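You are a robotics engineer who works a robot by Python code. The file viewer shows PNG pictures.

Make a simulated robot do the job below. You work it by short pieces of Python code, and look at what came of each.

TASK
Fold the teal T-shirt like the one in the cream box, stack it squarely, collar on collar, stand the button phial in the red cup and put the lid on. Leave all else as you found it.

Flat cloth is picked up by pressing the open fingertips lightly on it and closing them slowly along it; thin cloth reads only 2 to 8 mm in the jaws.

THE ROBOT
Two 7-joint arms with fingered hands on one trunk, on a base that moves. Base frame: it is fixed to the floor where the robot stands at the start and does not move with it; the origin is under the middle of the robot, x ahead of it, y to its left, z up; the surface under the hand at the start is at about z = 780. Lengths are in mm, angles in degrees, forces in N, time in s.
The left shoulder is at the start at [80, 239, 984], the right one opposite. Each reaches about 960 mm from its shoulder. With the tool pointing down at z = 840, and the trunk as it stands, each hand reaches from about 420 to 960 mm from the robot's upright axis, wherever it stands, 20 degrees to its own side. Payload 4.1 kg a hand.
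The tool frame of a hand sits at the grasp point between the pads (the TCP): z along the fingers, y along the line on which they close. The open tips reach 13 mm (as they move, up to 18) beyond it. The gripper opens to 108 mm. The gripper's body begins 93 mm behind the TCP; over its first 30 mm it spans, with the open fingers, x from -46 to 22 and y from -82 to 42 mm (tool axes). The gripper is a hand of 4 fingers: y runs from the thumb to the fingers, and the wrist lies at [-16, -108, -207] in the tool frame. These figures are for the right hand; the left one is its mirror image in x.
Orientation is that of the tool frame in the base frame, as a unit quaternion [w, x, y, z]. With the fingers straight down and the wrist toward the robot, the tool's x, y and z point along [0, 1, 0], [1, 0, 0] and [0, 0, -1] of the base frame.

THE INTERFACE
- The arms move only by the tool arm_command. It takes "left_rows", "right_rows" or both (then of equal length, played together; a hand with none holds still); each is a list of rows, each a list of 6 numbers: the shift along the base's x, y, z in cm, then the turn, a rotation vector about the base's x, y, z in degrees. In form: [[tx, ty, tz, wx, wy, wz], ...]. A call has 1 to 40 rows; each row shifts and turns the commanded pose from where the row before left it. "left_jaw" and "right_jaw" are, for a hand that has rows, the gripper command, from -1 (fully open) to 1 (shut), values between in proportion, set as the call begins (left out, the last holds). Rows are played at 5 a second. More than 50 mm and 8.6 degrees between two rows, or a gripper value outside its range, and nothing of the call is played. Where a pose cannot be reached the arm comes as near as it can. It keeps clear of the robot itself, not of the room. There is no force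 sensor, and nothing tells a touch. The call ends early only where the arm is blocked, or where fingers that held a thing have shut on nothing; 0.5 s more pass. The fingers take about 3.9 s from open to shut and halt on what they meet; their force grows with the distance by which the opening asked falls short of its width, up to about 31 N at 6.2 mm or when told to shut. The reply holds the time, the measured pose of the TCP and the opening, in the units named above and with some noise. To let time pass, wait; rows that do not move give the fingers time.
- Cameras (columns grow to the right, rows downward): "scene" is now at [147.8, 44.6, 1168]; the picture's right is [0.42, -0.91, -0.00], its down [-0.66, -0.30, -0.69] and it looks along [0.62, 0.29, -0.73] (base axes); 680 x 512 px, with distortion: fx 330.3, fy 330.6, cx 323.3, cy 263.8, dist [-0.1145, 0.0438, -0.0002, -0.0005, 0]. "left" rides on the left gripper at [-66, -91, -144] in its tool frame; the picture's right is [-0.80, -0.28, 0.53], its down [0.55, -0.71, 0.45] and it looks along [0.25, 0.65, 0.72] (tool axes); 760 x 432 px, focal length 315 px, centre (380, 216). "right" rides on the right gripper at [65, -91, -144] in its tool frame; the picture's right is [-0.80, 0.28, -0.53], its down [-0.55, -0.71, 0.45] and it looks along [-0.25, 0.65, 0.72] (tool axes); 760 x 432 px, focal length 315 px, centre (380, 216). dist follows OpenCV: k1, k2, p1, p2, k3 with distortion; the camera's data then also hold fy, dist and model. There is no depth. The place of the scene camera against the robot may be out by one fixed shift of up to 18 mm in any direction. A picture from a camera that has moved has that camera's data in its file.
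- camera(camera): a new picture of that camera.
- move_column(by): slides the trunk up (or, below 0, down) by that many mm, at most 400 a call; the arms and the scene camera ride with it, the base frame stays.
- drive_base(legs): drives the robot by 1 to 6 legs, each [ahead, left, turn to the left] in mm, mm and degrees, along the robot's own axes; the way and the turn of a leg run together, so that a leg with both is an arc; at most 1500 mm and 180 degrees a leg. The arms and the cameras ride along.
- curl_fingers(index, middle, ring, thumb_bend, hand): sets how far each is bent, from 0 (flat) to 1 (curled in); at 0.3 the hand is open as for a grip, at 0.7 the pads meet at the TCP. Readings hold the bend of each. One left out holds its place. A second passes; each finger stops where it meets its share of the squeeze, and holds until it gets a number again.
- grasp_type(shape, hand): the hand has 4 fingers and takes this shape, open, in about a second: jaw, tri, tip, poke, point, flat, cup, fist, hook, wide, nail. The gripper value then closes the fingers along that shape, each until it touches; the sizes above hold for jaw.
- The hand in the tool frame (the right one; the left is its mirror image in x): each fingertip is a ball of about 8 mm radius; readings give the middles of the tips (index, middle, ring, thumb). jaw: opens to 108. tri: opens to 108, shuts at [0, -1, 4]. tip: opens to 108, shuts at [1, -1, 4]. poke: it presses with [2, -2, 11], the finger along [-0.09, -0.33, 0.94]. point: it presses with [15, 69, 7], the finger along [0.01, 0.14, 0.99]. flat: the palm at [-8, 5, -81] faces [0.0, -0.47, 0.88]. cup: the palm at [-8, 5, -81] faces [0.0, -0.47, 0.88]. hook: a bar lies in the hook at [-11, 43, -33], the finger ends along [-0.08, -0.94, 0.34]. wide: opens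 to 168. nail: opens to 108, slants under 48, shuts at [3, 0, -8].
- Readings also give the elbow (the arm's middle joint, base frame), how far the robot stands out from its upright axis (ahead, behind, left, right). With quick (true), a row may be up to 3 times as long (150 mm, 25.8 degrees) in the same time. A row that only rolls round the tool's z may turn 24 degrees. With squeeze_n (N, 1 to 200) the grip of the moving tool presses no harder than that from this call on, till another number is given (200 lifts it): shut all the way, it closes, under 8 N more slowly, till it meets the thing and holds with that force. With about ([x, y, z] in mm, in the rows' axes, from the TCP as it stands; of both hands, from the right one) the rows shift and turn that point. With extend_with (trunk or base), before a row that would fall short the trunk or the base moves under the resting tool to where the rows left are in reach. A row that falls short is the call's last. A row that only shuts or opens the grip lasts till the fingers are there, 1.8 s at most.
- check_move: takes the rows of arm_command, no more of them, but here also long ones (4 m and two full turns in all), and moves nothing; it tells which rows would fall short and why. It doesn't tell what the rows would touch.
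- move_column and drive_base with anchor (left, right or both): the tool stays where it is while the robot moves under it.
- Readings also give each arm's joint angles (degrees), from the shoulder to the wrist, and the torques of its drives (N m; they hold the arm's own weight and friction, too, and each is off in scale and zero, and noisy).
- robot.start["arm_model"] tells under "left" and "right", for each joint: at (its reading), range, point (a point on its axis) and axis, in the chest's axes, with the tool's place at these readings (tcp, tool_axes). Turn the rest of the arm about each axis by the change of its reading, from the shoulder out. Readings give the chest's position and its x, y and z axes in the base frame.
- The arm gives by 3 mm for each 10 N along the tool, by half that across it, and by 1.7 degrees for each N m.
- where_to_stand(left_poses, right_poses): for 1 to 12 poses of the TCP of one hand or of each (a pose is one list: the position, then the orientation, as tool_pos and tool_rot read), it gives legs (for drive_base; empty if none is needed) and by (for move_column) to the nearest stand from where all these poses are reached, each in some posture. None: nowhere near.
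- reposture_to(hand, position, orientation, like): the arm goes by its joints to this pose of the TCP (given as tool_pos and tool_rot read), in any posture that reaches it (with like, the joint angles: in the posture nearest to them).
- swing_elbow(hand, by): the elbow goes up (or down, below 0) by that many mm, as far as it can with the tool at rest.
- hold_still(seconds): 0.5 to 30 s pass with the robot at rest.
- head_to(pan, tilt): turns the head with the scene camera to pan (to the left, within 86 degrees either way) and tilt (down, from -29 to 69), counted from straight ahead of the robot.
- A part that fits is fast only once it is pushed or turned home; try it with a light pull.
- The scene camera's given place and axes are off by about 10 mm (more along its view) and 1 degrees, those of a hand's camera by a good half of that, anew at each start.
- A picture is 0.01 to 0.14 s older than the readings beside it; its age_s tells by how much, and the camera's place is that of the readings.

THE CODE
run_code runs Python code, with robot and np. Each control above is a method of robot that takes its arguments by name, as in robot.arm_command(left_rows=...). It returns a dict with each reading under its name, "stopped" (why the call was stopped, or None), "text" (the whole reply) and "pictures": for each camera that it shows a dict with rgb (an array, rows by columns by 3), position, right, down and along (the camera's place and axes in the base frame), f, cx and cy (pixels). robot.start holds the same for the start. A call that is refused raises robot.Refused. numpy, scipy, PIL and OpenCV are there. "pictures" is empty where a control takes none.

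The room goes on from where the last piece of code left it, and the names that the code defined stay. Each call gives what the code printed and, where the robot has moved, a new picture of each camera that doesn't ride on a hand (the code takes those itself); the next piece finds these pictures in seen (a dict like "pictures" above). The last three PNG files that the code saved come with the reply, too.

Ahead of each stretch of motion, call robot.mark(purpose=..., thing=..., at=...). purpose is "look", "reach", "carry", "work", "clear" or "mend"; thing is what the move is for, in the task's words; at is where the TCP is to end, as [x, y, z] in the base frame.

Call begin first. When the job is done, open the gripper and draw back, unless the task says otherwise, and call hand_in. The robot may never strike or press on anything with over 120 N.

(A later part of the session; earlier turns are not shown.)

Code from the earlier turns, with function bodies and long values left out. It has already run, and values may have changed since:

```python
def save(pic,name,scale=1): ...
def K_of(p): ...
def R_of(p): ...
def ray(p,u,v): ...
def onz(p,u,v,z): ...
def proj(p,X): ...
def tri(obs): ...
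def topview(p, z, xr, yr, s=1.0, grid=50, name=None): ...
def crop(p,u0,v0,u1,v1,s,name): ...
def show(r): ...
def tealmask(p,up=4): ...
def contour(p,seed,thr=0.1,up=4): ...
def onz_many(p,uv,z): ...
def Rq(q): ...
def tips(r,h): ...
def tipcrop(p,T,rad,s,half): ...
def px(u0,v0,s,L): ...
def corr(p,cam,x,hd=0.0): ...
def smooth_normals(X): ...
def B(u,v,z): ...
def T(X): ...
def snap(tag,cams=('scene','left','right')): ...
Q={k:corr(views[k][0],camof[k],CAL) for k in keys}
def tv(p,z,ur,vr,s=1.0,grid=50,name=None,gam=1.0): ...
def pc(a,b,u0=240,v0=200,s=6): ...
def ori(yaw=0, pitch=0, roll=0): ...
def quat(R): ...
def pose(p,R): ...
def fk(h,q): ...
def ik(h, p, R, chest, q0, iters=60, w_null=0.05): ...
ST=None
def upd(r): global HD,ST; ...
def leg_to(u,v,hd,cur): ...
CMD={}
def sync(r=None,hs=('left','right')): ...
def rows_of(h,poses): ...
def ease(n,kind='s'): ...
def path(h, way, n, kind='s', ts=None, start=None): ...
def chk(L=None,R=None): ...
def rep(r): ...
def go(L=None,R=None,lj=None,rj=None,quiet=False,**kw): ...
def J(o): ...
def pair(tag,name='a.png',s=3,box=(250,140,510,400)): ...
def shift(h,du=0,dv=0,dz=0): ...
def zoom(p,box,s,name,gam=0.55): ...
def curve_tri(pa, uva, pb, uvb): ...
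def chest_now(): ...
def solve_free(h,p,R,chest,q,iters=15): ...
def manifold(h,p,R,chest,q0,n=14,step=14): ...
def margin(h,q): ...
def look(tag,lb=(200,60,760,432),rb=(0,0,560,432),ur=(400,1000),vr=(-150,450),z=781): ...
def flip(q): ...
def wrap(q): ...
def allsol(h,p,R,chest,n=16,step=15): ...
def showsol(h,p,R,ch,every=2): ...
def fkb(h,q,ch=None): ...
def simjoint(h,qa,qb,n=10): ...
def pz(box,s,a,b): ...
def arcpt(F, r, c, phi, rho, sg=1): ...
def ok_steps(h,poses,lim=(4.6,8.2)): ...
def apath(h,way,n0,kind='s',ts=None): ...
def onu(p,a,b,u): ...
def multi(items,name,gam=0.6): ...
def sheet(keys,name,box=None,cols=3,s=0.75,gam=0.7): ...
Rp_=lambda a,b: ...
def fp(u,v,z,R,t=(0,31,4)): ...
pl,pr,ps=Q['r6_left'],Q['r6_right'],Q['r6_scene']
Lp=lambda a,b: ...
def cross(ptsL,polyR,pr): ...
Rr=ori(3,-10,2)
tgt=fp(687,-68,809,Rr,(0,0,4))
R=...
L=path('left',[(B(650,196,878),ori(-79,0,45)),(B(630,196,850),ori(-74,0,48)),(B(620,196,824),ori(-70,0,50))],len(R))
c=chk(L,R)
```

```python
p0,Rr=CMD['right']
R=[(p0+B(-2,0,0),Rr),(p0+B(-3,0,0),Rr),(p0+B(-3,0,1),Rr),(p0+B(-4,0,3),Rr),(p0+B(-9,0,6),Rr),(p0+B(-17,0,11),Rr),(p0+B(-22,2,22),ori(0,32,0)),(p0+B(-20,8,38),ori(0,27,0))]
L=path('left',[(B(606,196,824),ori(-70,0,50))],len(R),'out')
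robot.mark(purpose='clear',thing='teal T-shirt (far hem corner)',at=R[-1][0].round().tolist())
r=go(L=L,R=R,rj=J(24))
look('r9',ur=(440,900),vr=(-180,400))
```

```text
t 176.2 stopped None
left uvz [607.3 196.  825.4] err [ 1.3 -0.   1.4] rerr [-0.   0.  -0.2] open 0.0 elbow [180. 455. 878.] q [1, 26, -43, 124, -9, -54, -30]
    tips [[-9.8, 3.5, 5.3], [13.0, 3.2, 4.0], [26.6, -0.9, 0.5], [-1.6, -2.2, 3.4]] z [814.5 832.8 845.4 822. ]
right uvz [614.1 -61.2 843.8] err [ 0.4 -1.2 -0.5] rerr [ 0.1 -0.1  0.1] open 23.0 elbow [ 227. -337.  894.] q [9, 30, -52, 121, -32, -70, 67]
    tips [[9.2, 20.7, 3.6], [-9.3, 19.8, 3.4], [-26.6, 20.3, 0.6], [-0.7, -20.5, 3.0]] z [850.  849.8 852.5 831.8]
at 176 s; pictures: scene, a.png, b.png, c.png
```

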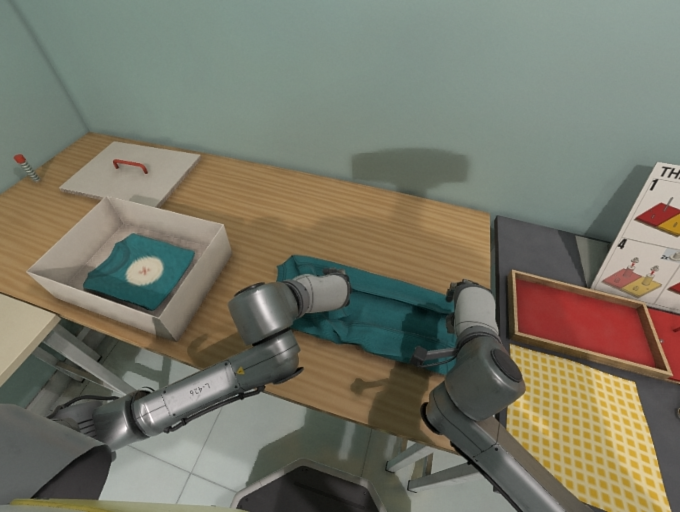

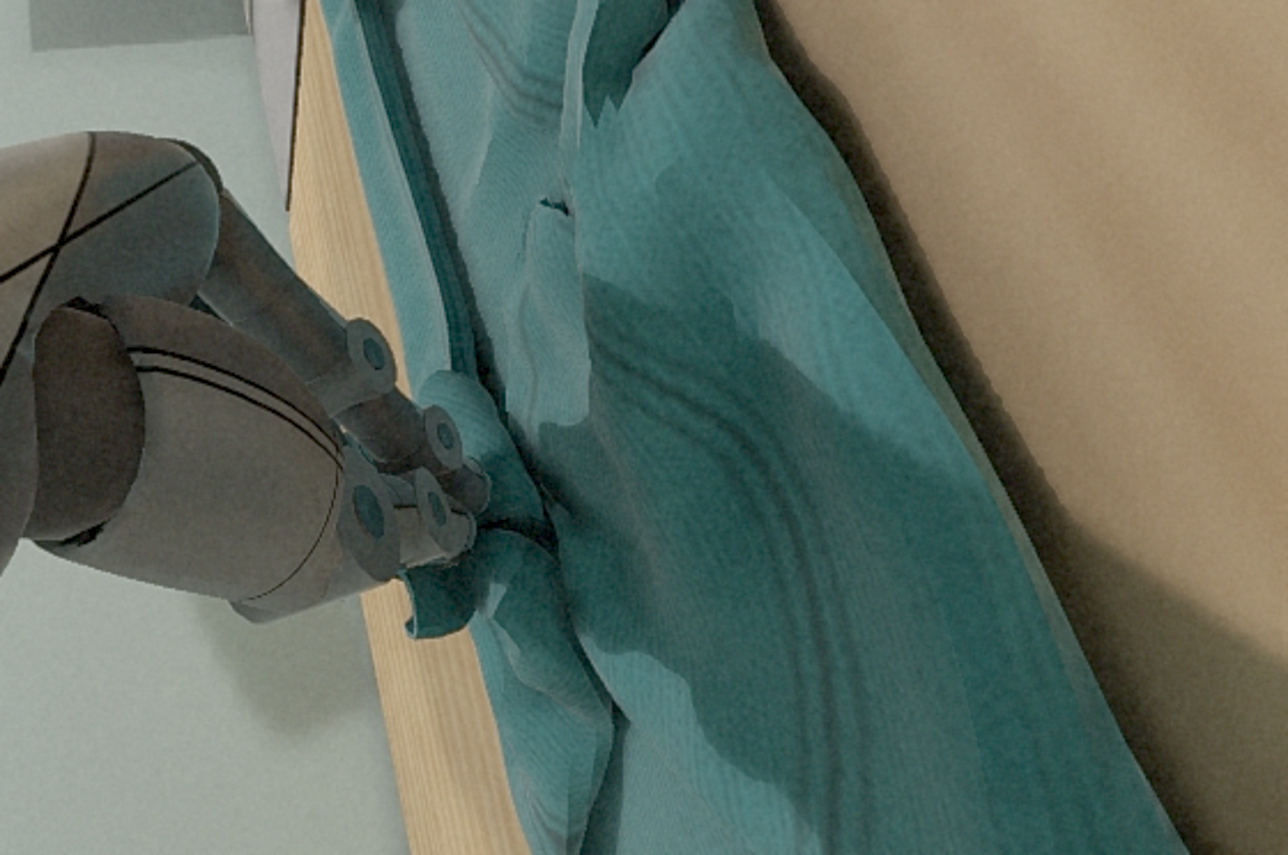

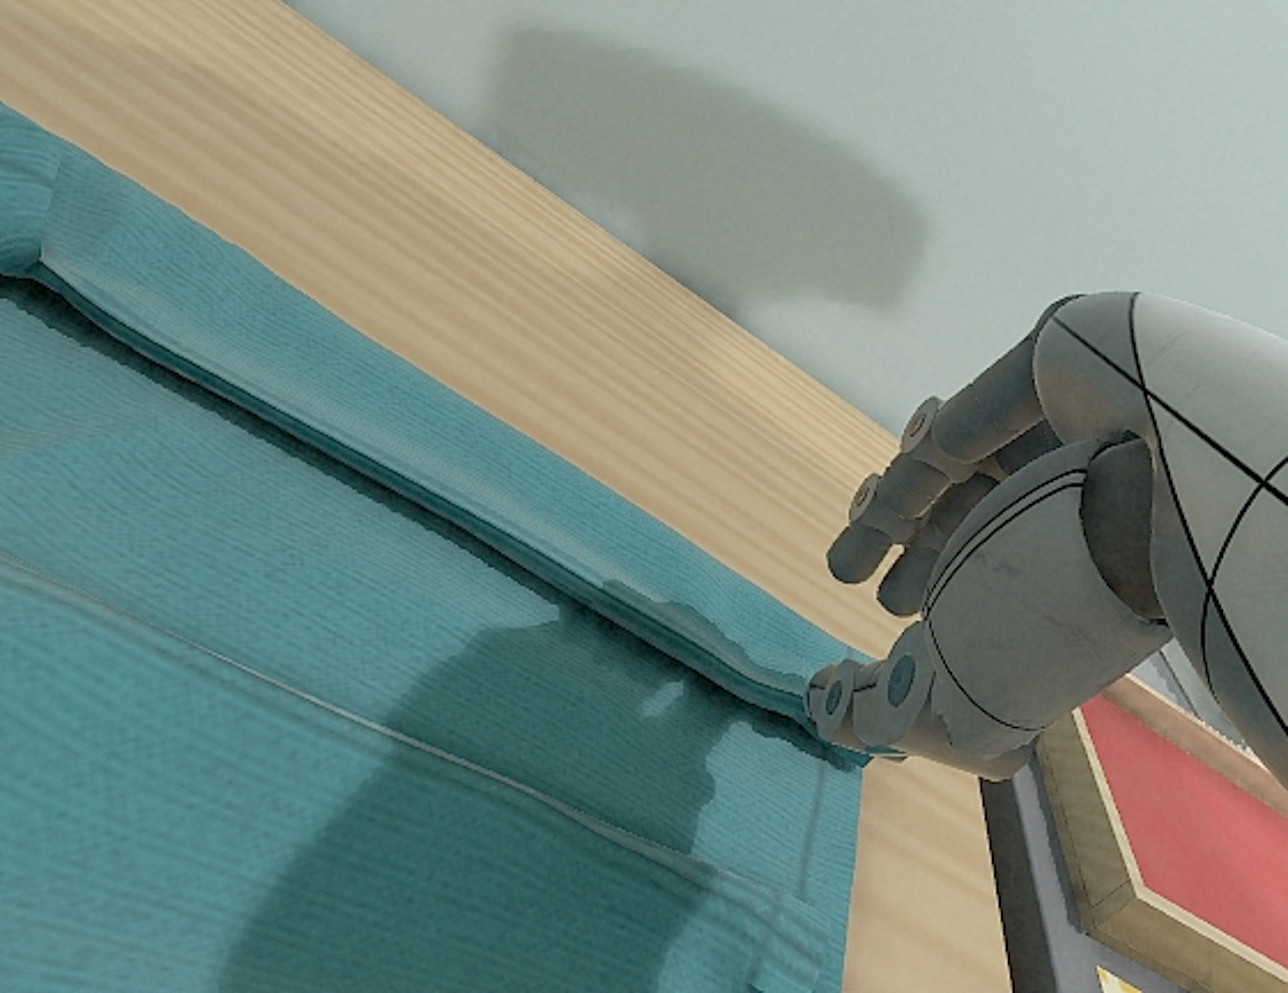

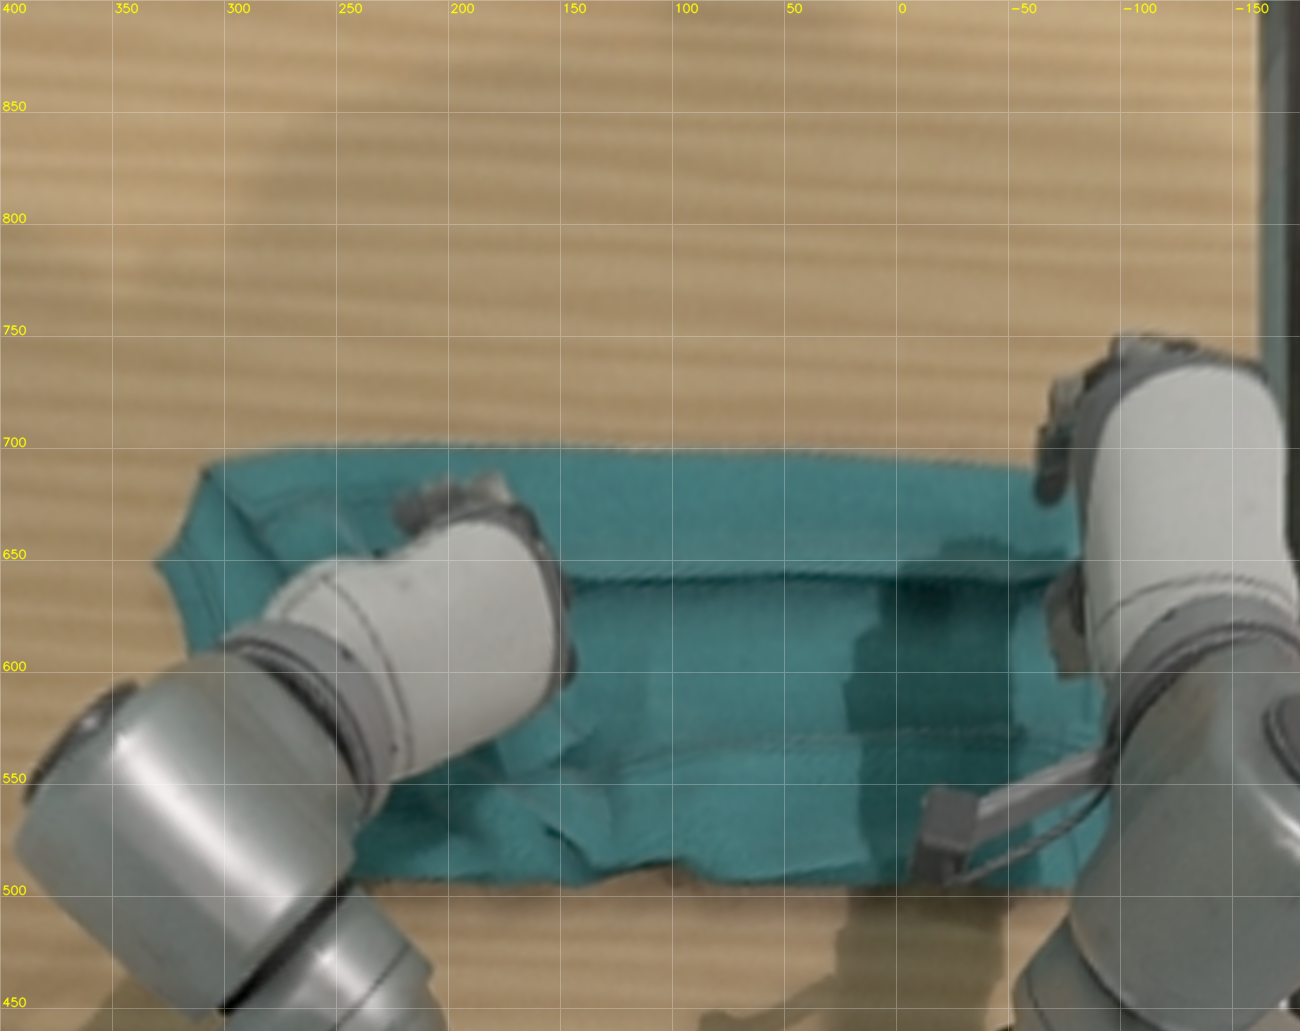

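```python
Rr=ori(8,-14,0)
R=apath('right',[fp(670,70,850,ori(4,2,0),(0,3,4)),fp(688,170,832,Rr,(0,3,4))],10)
L=path('left',[(B(590,198,824),ori(-70,0,48))],len(R))
c=chk(L,R)
if 'every row' in c['text']:
    robot.mark(purpose='reach',thing='teal T-shirt (hold the far fold)',at=R[-1][0].round().tolist())
    r=go(L=L,R=R,rj=1)
    look('s1',ur=(440,900),vr=(-180,400))
```

```text
left_rows 10 max step 0.22 0.28
right_rows 10 max step 3.33 6.07
every row is in reach
left fingertips at the last pose, as now bent (base frame): [[557.0, 273.0, 814.0], [570.0, 280.0, 831.0], [574.0, 286.0, 844.0], [557.0, 281.0, 821.0]]
right fingertips at the last pose, as now bent (base frame): [[672.0, 275.0, 828.0], [677.0, 257.0, 828.0], [683.0, 240.0, 831.0], [638.0, 255.0, 838.0]]
t 178.7 stopped None
left uvz [590.8 199.1 824.6] err [0.8 1.1 0.6] rerr [ 0.1 -0.2 -0.1] open 0.0 elbow [169. 459. 880.] q [0, 26, -43, 127, -8, -55, -30]
    tips [[-9.8, 3.5, 5.3], [13.0, 3.2, 4.0], [26.6, -0.9, 0.5], [-1.6, -2.2, 3.4]] z [813.8 831.6 844.1 821.1]
right uvz [686.  169.7 836.3] err [-0.1 -0.  -0.3] rerr [0.1 0.  0.2] open 0.0 elbow [ 461. -143.  997.] q [50, 7, -58, 86, 26, -91, 64]
    tips [[9.5, 3.9, 5.7], [-10.1, 2.3, 3.6], [-26.7, 4.4, -0.1], [0.7, -7.2, 3.3]] z [829.8 832.2 835.3 834.8]
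at 179 s; pictures: scene, a.png, b.png, c.png
```

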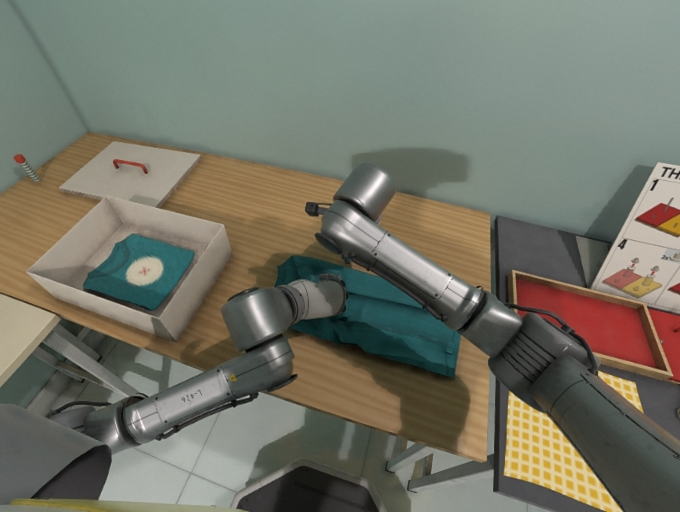

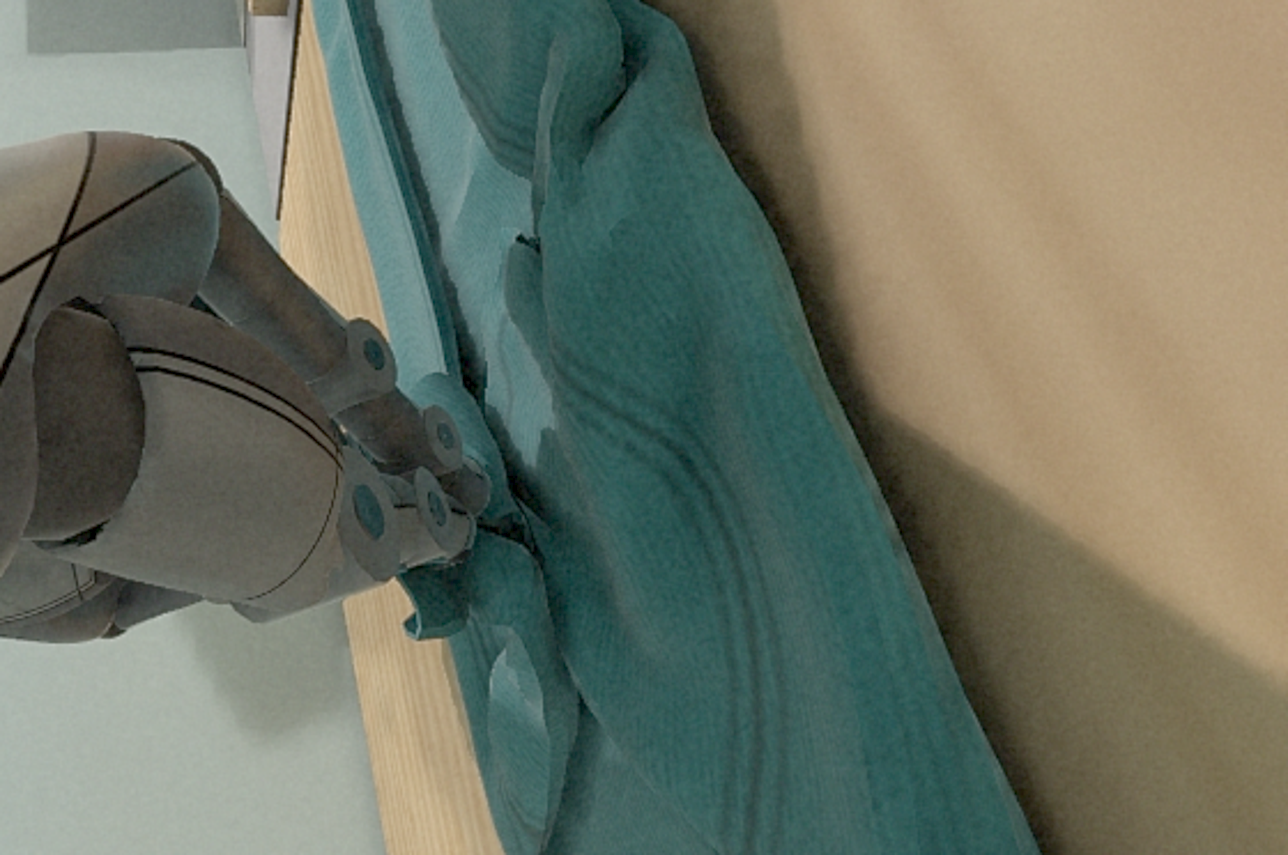

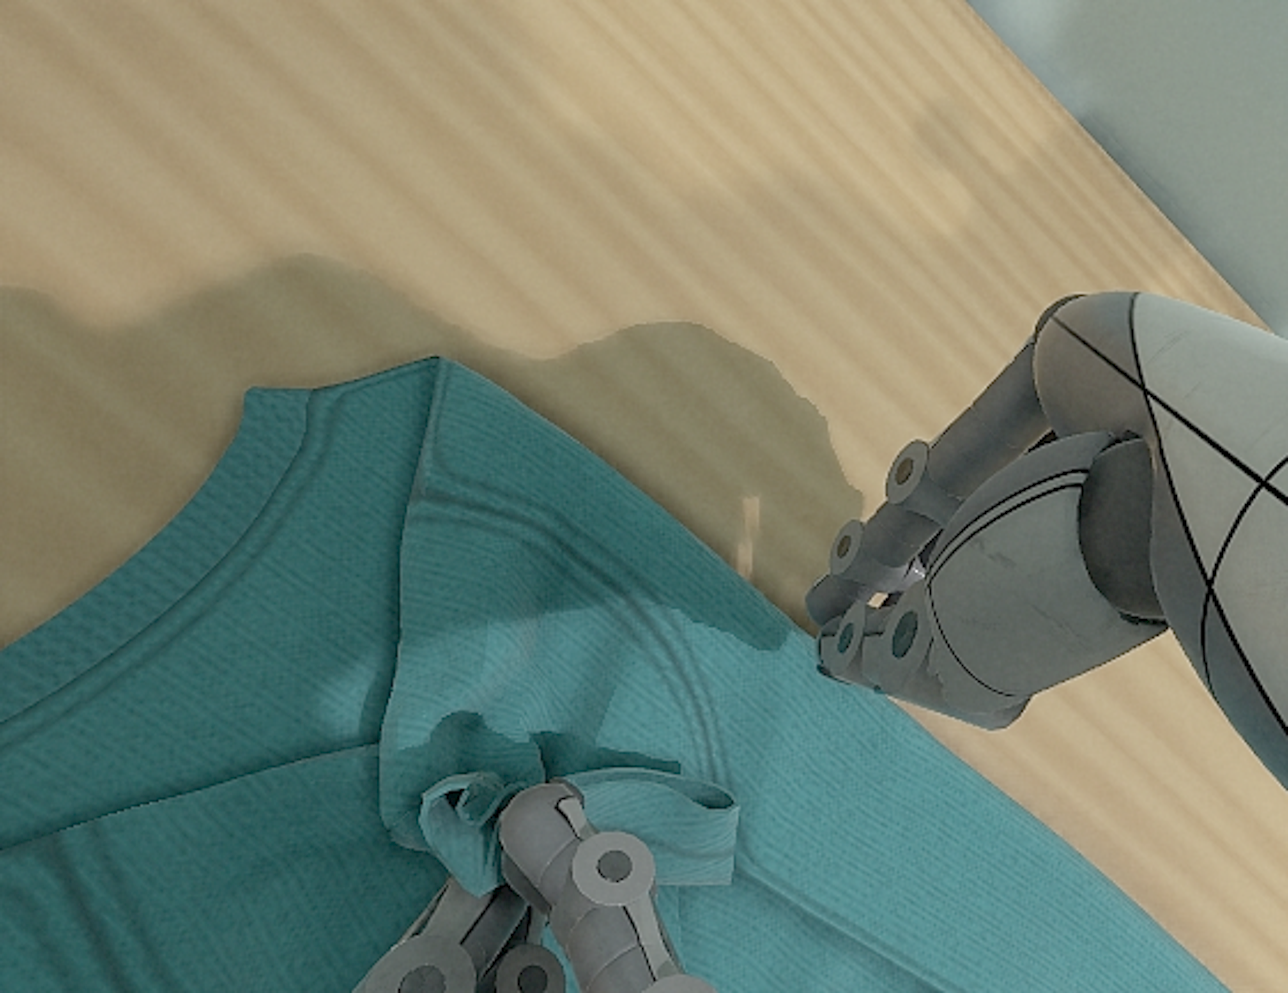

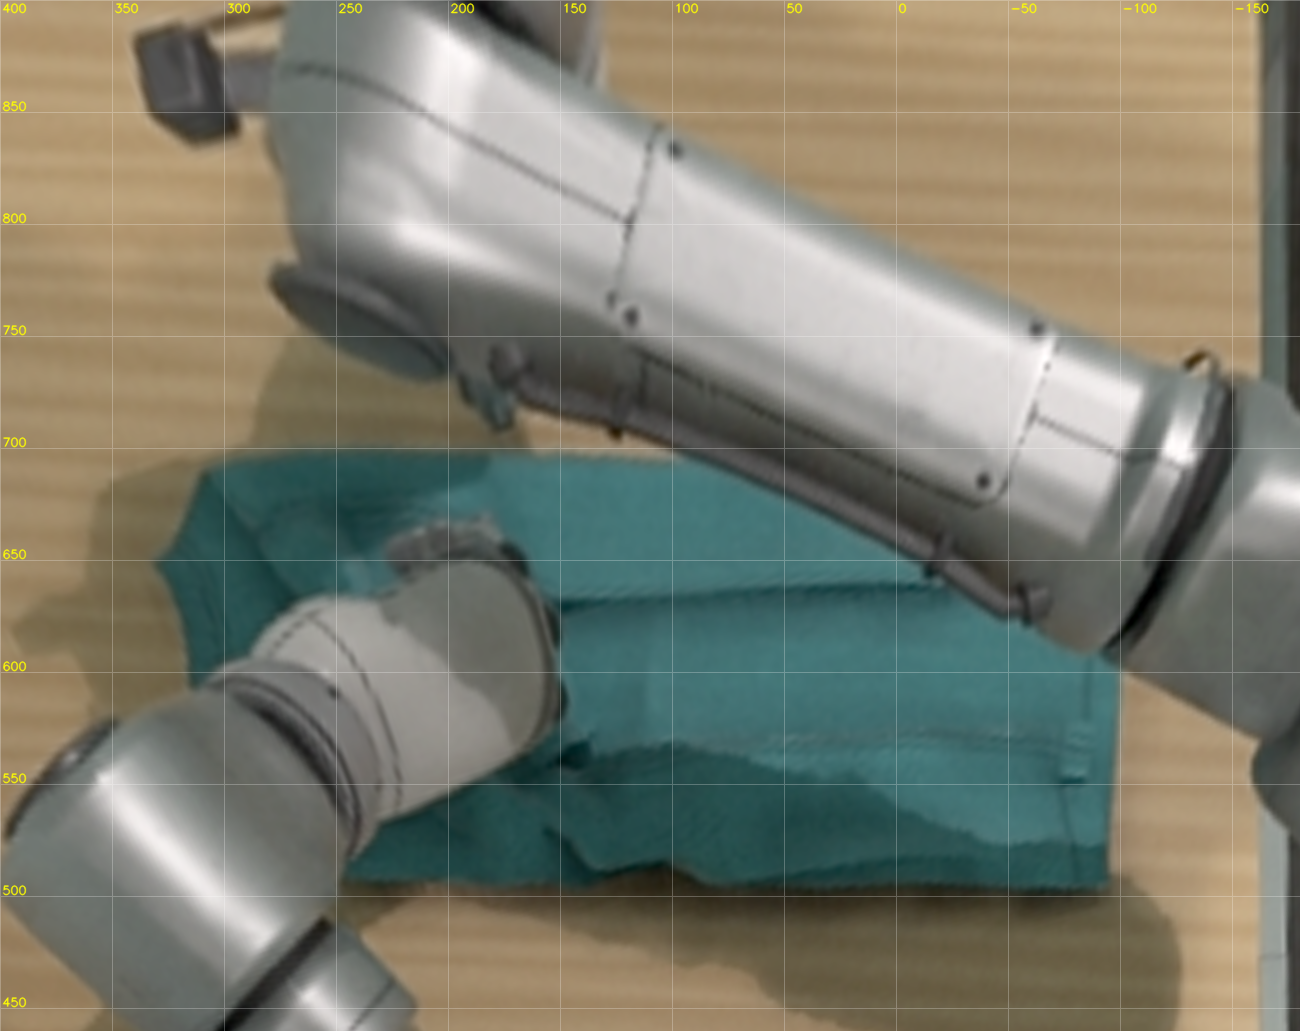

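```python
tv(Q['s1_right'],788,(560,760),(50,350),4,20,'a.png',0.7)
pl,pr,ps=Q['s1_left'],Q['s1_right'],Q['s1_scene']
print(T(pr['position']),T(pl['position']),T(ps['position']))
pc=proj(ps,B(690,309,781))[0]
print(T(tri([(pr,437/2.3,357/2.3),(ps,*pc)])[0]))
```

```text
[ 617.5  224.3 1010. ] [425.7 230.2 870.8] [ 227.2   91.4 1398.2]
[684.4 305.7 788.2]
at 179 s; pictures: a.png
```

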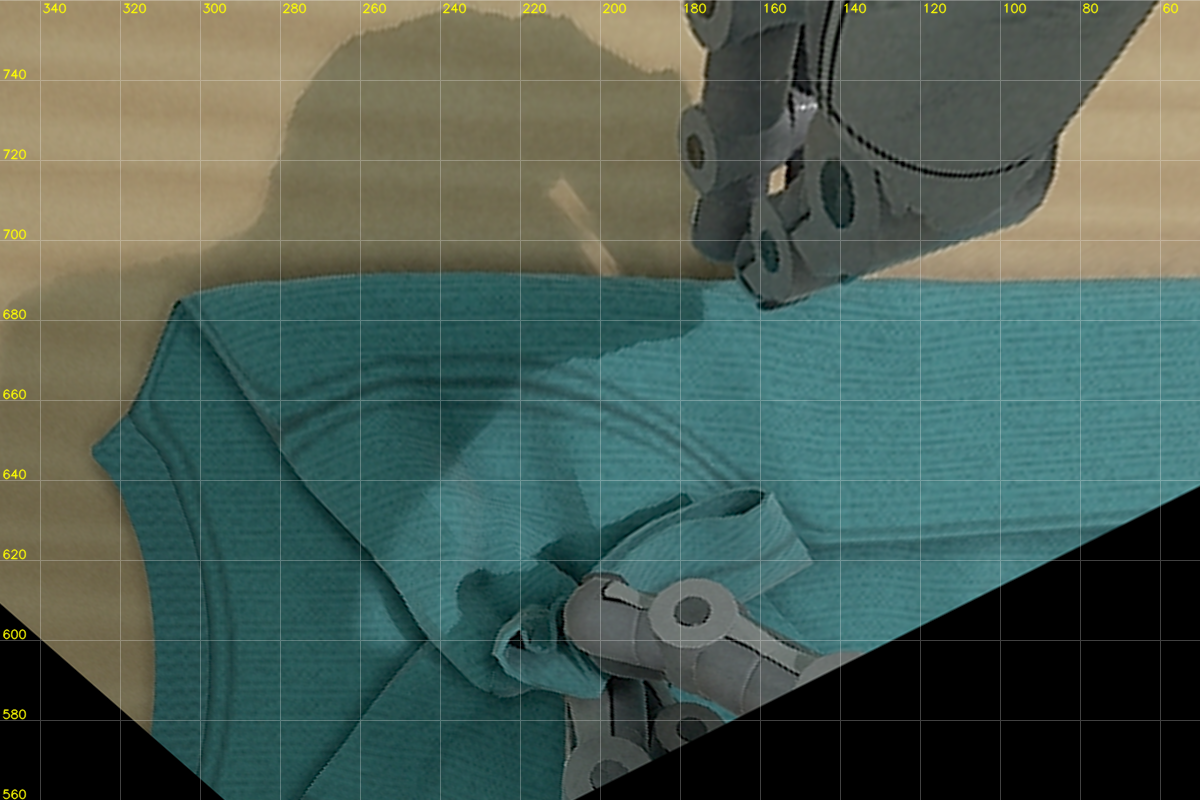

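```python
Rr=ori(5,-12,0)
R=apath('right',[fp(676,200,812,Rr,(0,3,4)),fp(668,206,789.5,Rr,(0,3,4))],7)
L=path('left',[(B(577,200,822),ori(-70,0,50))],4)
L+= [L[-1]]*(len(R)-4)
c=chk(L,R)
if 'every row' in c['text']:
    robot.mark(purpose='work',thing='teal T-shirt (hold the far fold, draw the sleeve flat)',at=R[-1][0].round().tolist())
    r=go(L=L,R=R)
    L=path('left',[(B(553,203,820),ori(-70,0,54))],6,'lin')
    r=go(L=L,squeeze_n=4)
    look('s2',ur=(440,900),vr=(-180,400))
```

```text
left_rows 7 max step 0.43 0.64
right_rows 7 max step 1.18 1.18
every row is in reach
left fingertips at the last pose, as now bent (base frame): [[544.0, 273.0, 811.0], [556.0, 280.0, 830.0], [560.0, 286.0, 843.0], [544.0, 281.0, 819.0]]
right fingertips at the last pose, as now bent (base frame): [[633.0, 304.0, 788.0], [636.0, 285.0, 789.0], [642.0, 269.0, 793.0], [625.0, 294.0, 792.0]]
t 180.8 stopped None
left uvz [577.2 200.6 822.8] err [0.2 0.6 0.8] rerr [-0.3  0.2 -0.2] open 0.0 elbow [150. 459. 879.] q [-3, 26, -44, 127, -12, -53, -30]
    tips [[-9.8, 3.5, 5.3], [13.0, 3.2, 4.0], [26.6, -0.9, 0.5], [-1.6, -2.2, 3.4]] z [811.9 830.2 842.8 819.4]
right uvz [666.3 205.4 796.4] err [ 0.4 -0.4  2.4] rerr [-0.1 -0.2  0.4] open 0.0 elbow [ 442. -113.  980.] q [48, 2, -62, 81, 19, -88, 69]
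    tips [[9.3, 3.1, 4.0], [-10.5, 0.9, 3.1], [-26.8, -0.2, 0.0], [1.8, -5.2, 3.0]] z [791.8 793.2 796.5 794.5]
t 183.3 stopped None
left uvz [553.7 203.6 820.7] err [0.7 0.6 0.7] rerr [-0.1  0.1 -0.1] open 0.0 elbow [110. 455. 879.] q [-8, 26, -45, 128, -19, -48, -31]
    tips [[-8.7, 3.9, 5.6], [9.9, 5.4, 6.4], [26.6, -0.9, 0.5], [-0.8, -5.3, 4.0]] z [810.4 824.9 841.9 817.7]
right uvz [666.5 205.5 796.1] err [ 0.6 -0.3  2.1] rerr [ 0.1 -0.2  0.2] open 0.0 elbow [ 442. -113.  980.] q [48, 2, -62, 81, 19, -88, 69]
    tips [[10.4, 2.0, 4.4], [-11.5, 1.6, 1.7], [-26.8, -0.2, 0.0], [2.4, -4.4, 1.8]] z [791.4 794.1 796.1 795.2]
at 183 s; pictures: scene, a.png, b.png, c.png
```

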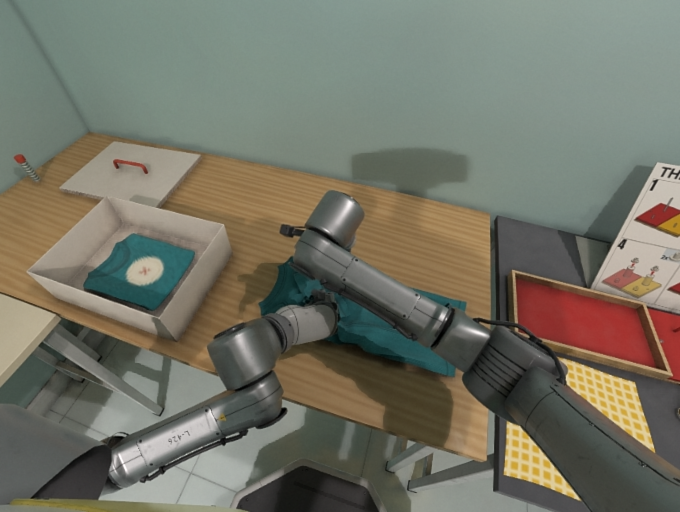

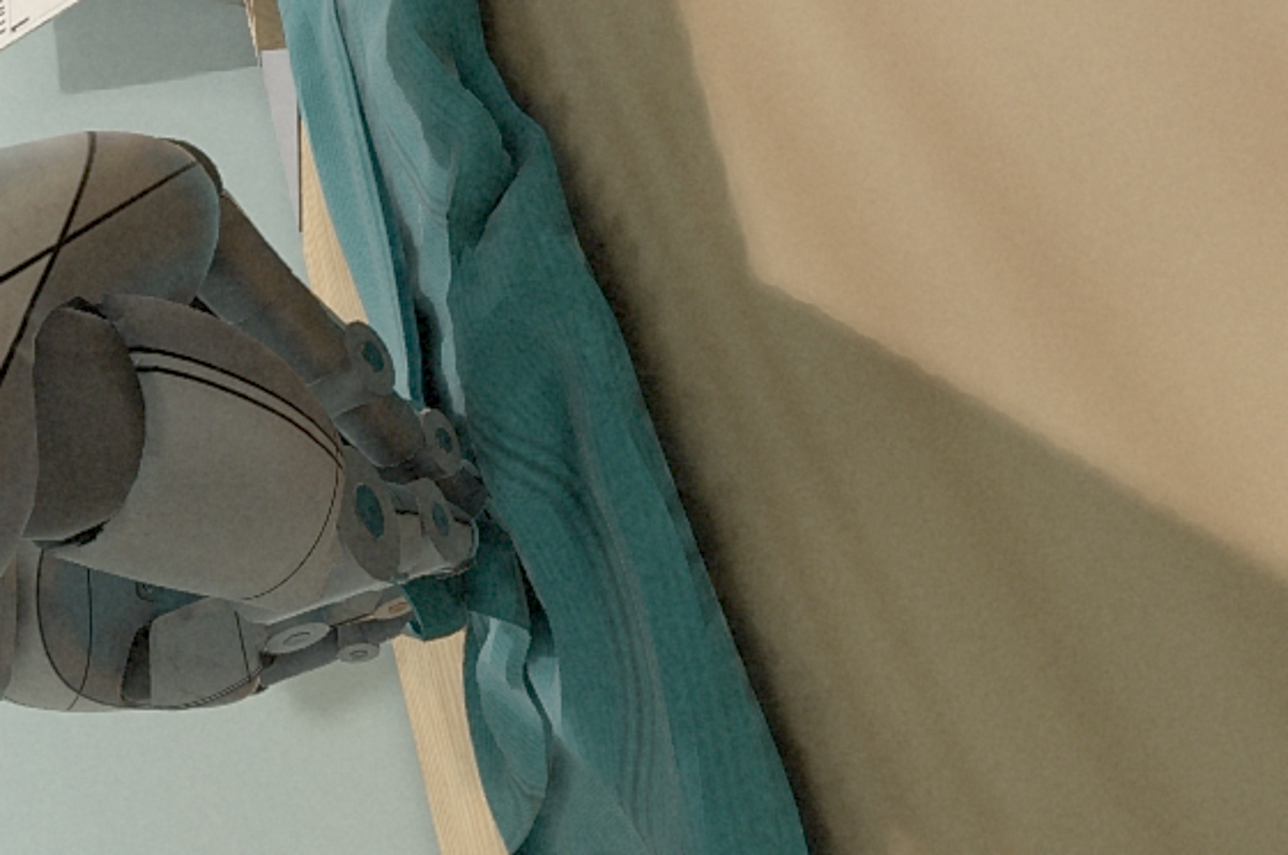

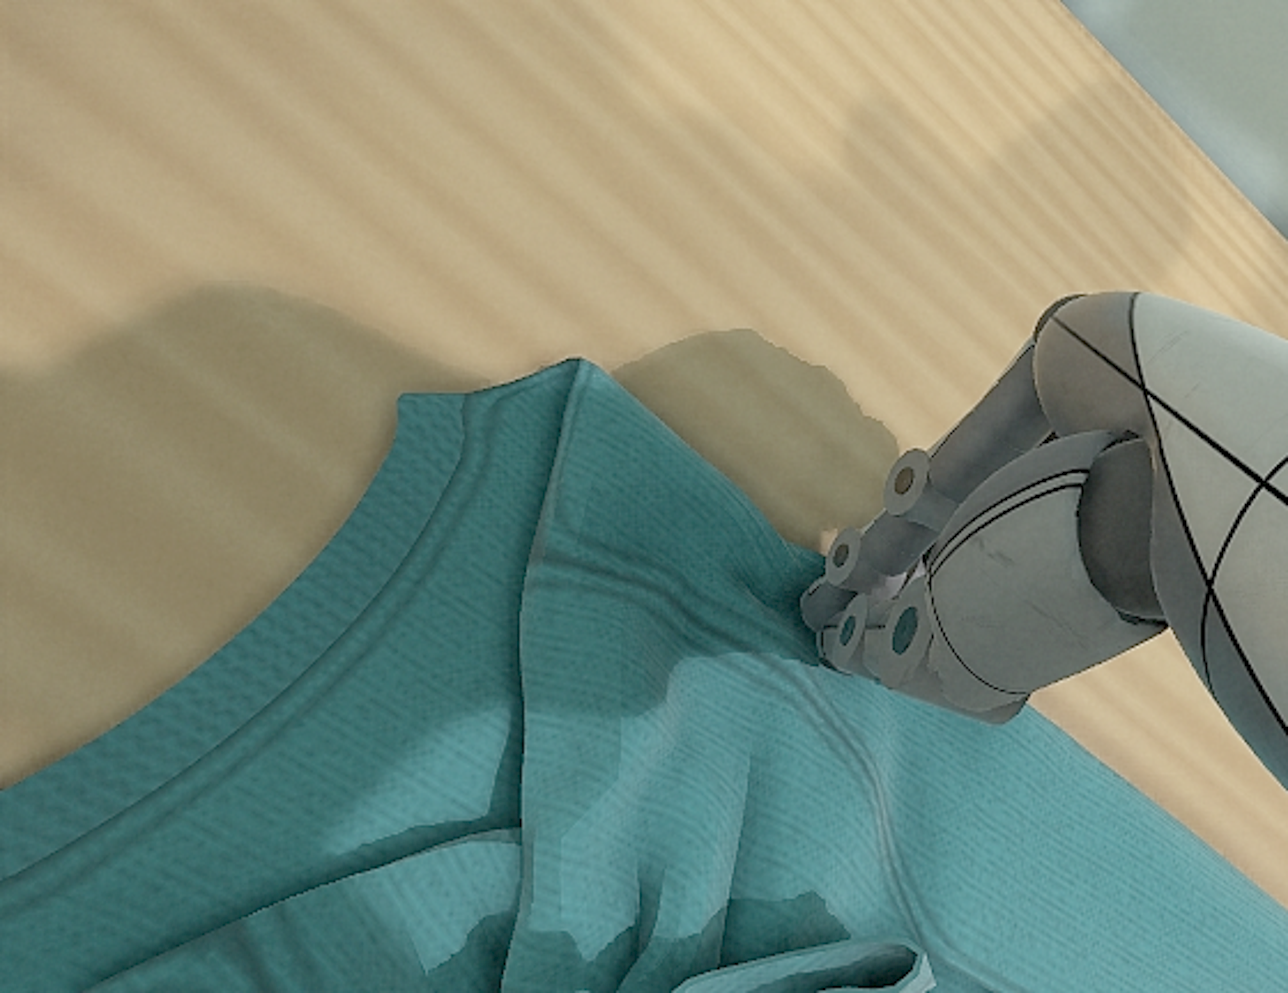

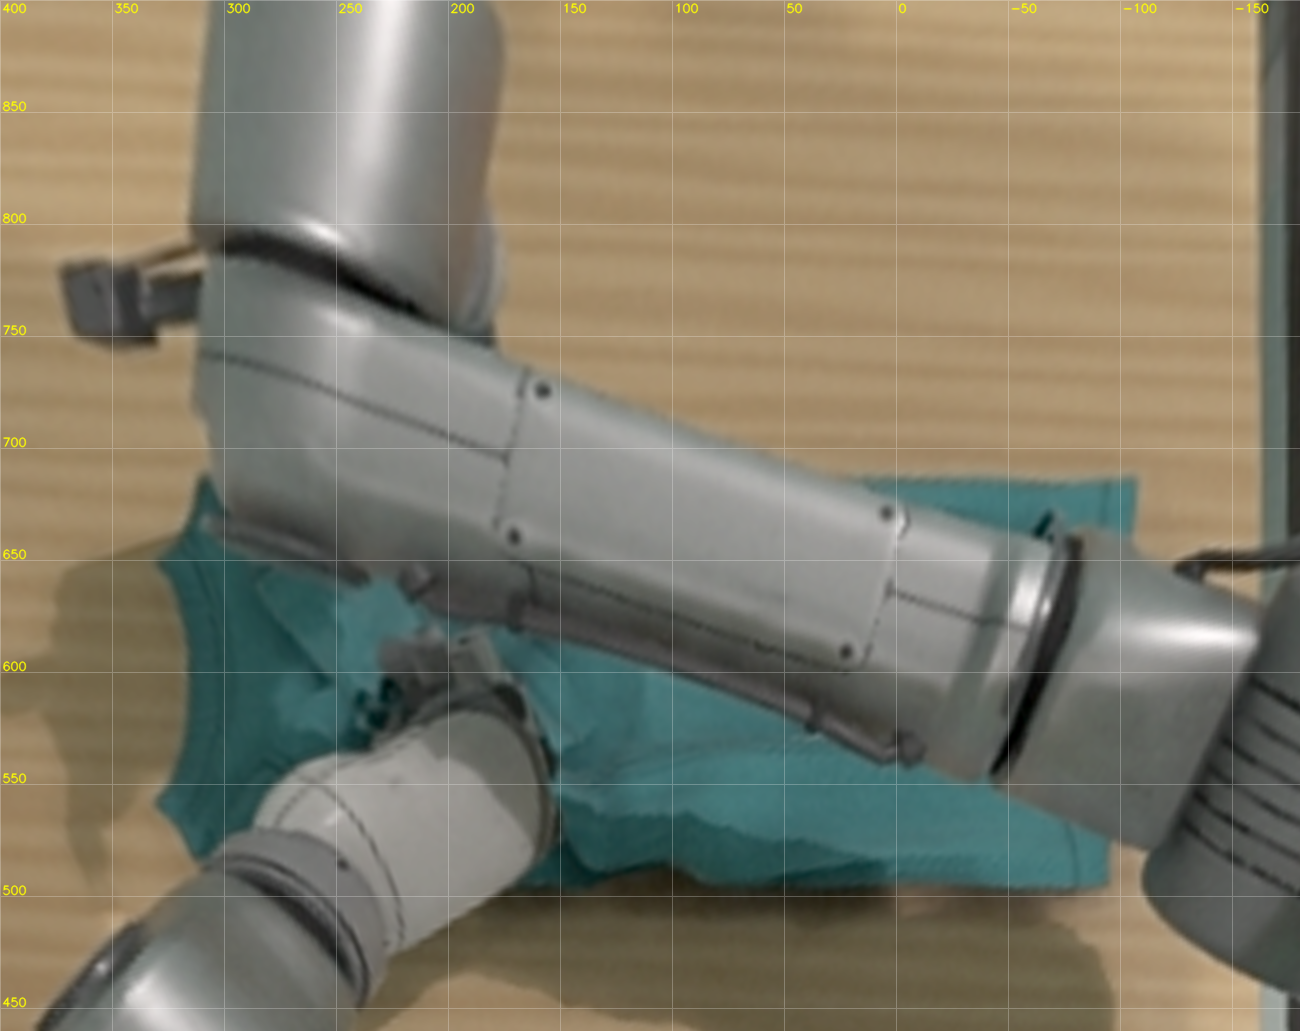

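```python
Rl=CMD['left'][1]
L=[(B(547,204,822),Rl),(B(541,204,824),Rl),(B(534,205,827),Rl),(B(526,206,831),Rl),(B(518,208,838),ori(-70,0,52)),(B(512,214,852),ori(-70,0,47)),(B(510,224,868),ori(-70,0,40))]
c=chk(L)
if 'every row' in c['text']:
    robot.mark(purpose='clear',thing='teal T-shirt (far sleeve)',at=L[-1][0].round().tolist())
    r=go(L=L,lj=J(37))
    look('s3',ur=(440,900),vr=(-180,400))
```

```text
left_rows 7 max step 1.9 7.0
every row is in reach
left fingertips at the last pose, as now bent (base frame): [[473.0, 288.0, 859.0], [488.0, 293.0, 870.0], [494.0, 302.0, 886.0], [475.0, 297.0, 865.0]]
t 186.0 stopped None
left uvz [511.3 224.5 868.5] err [1.3 0.5 0.5] rerr [-0.2 -0.1  0. ] open 37.1 elbow [180. 552. 936.] q [2, 43, -52, 144, -6, -65, -12]
    tips [[-9.4, 26.3, 4.8], [8.4, 26.0, 4.1], [26.9, 26.8, 0.3], [1.9, -27.2, 2.7]] z [858.9 870.9 885.7 867.6]
right uvz [665.9 205.5 795.9] err [-0.  -0.3  1.9] rerr [-0.  -0.3  0.4] open 0.0 elbow [ 441. -114.  978.] q [48, 2, -62, 81, 19, -88, 69]
    tips [[10.4, 2.0, 4.4], [-11.5, 1.6, 1.7], [-26.8, -0.2, 0.0], [2.4, -4.4, 1.8]] z [791.2 793.9 796.  795. ]
at 186 s; pictures: scene, a.png, b.png, c.png
```

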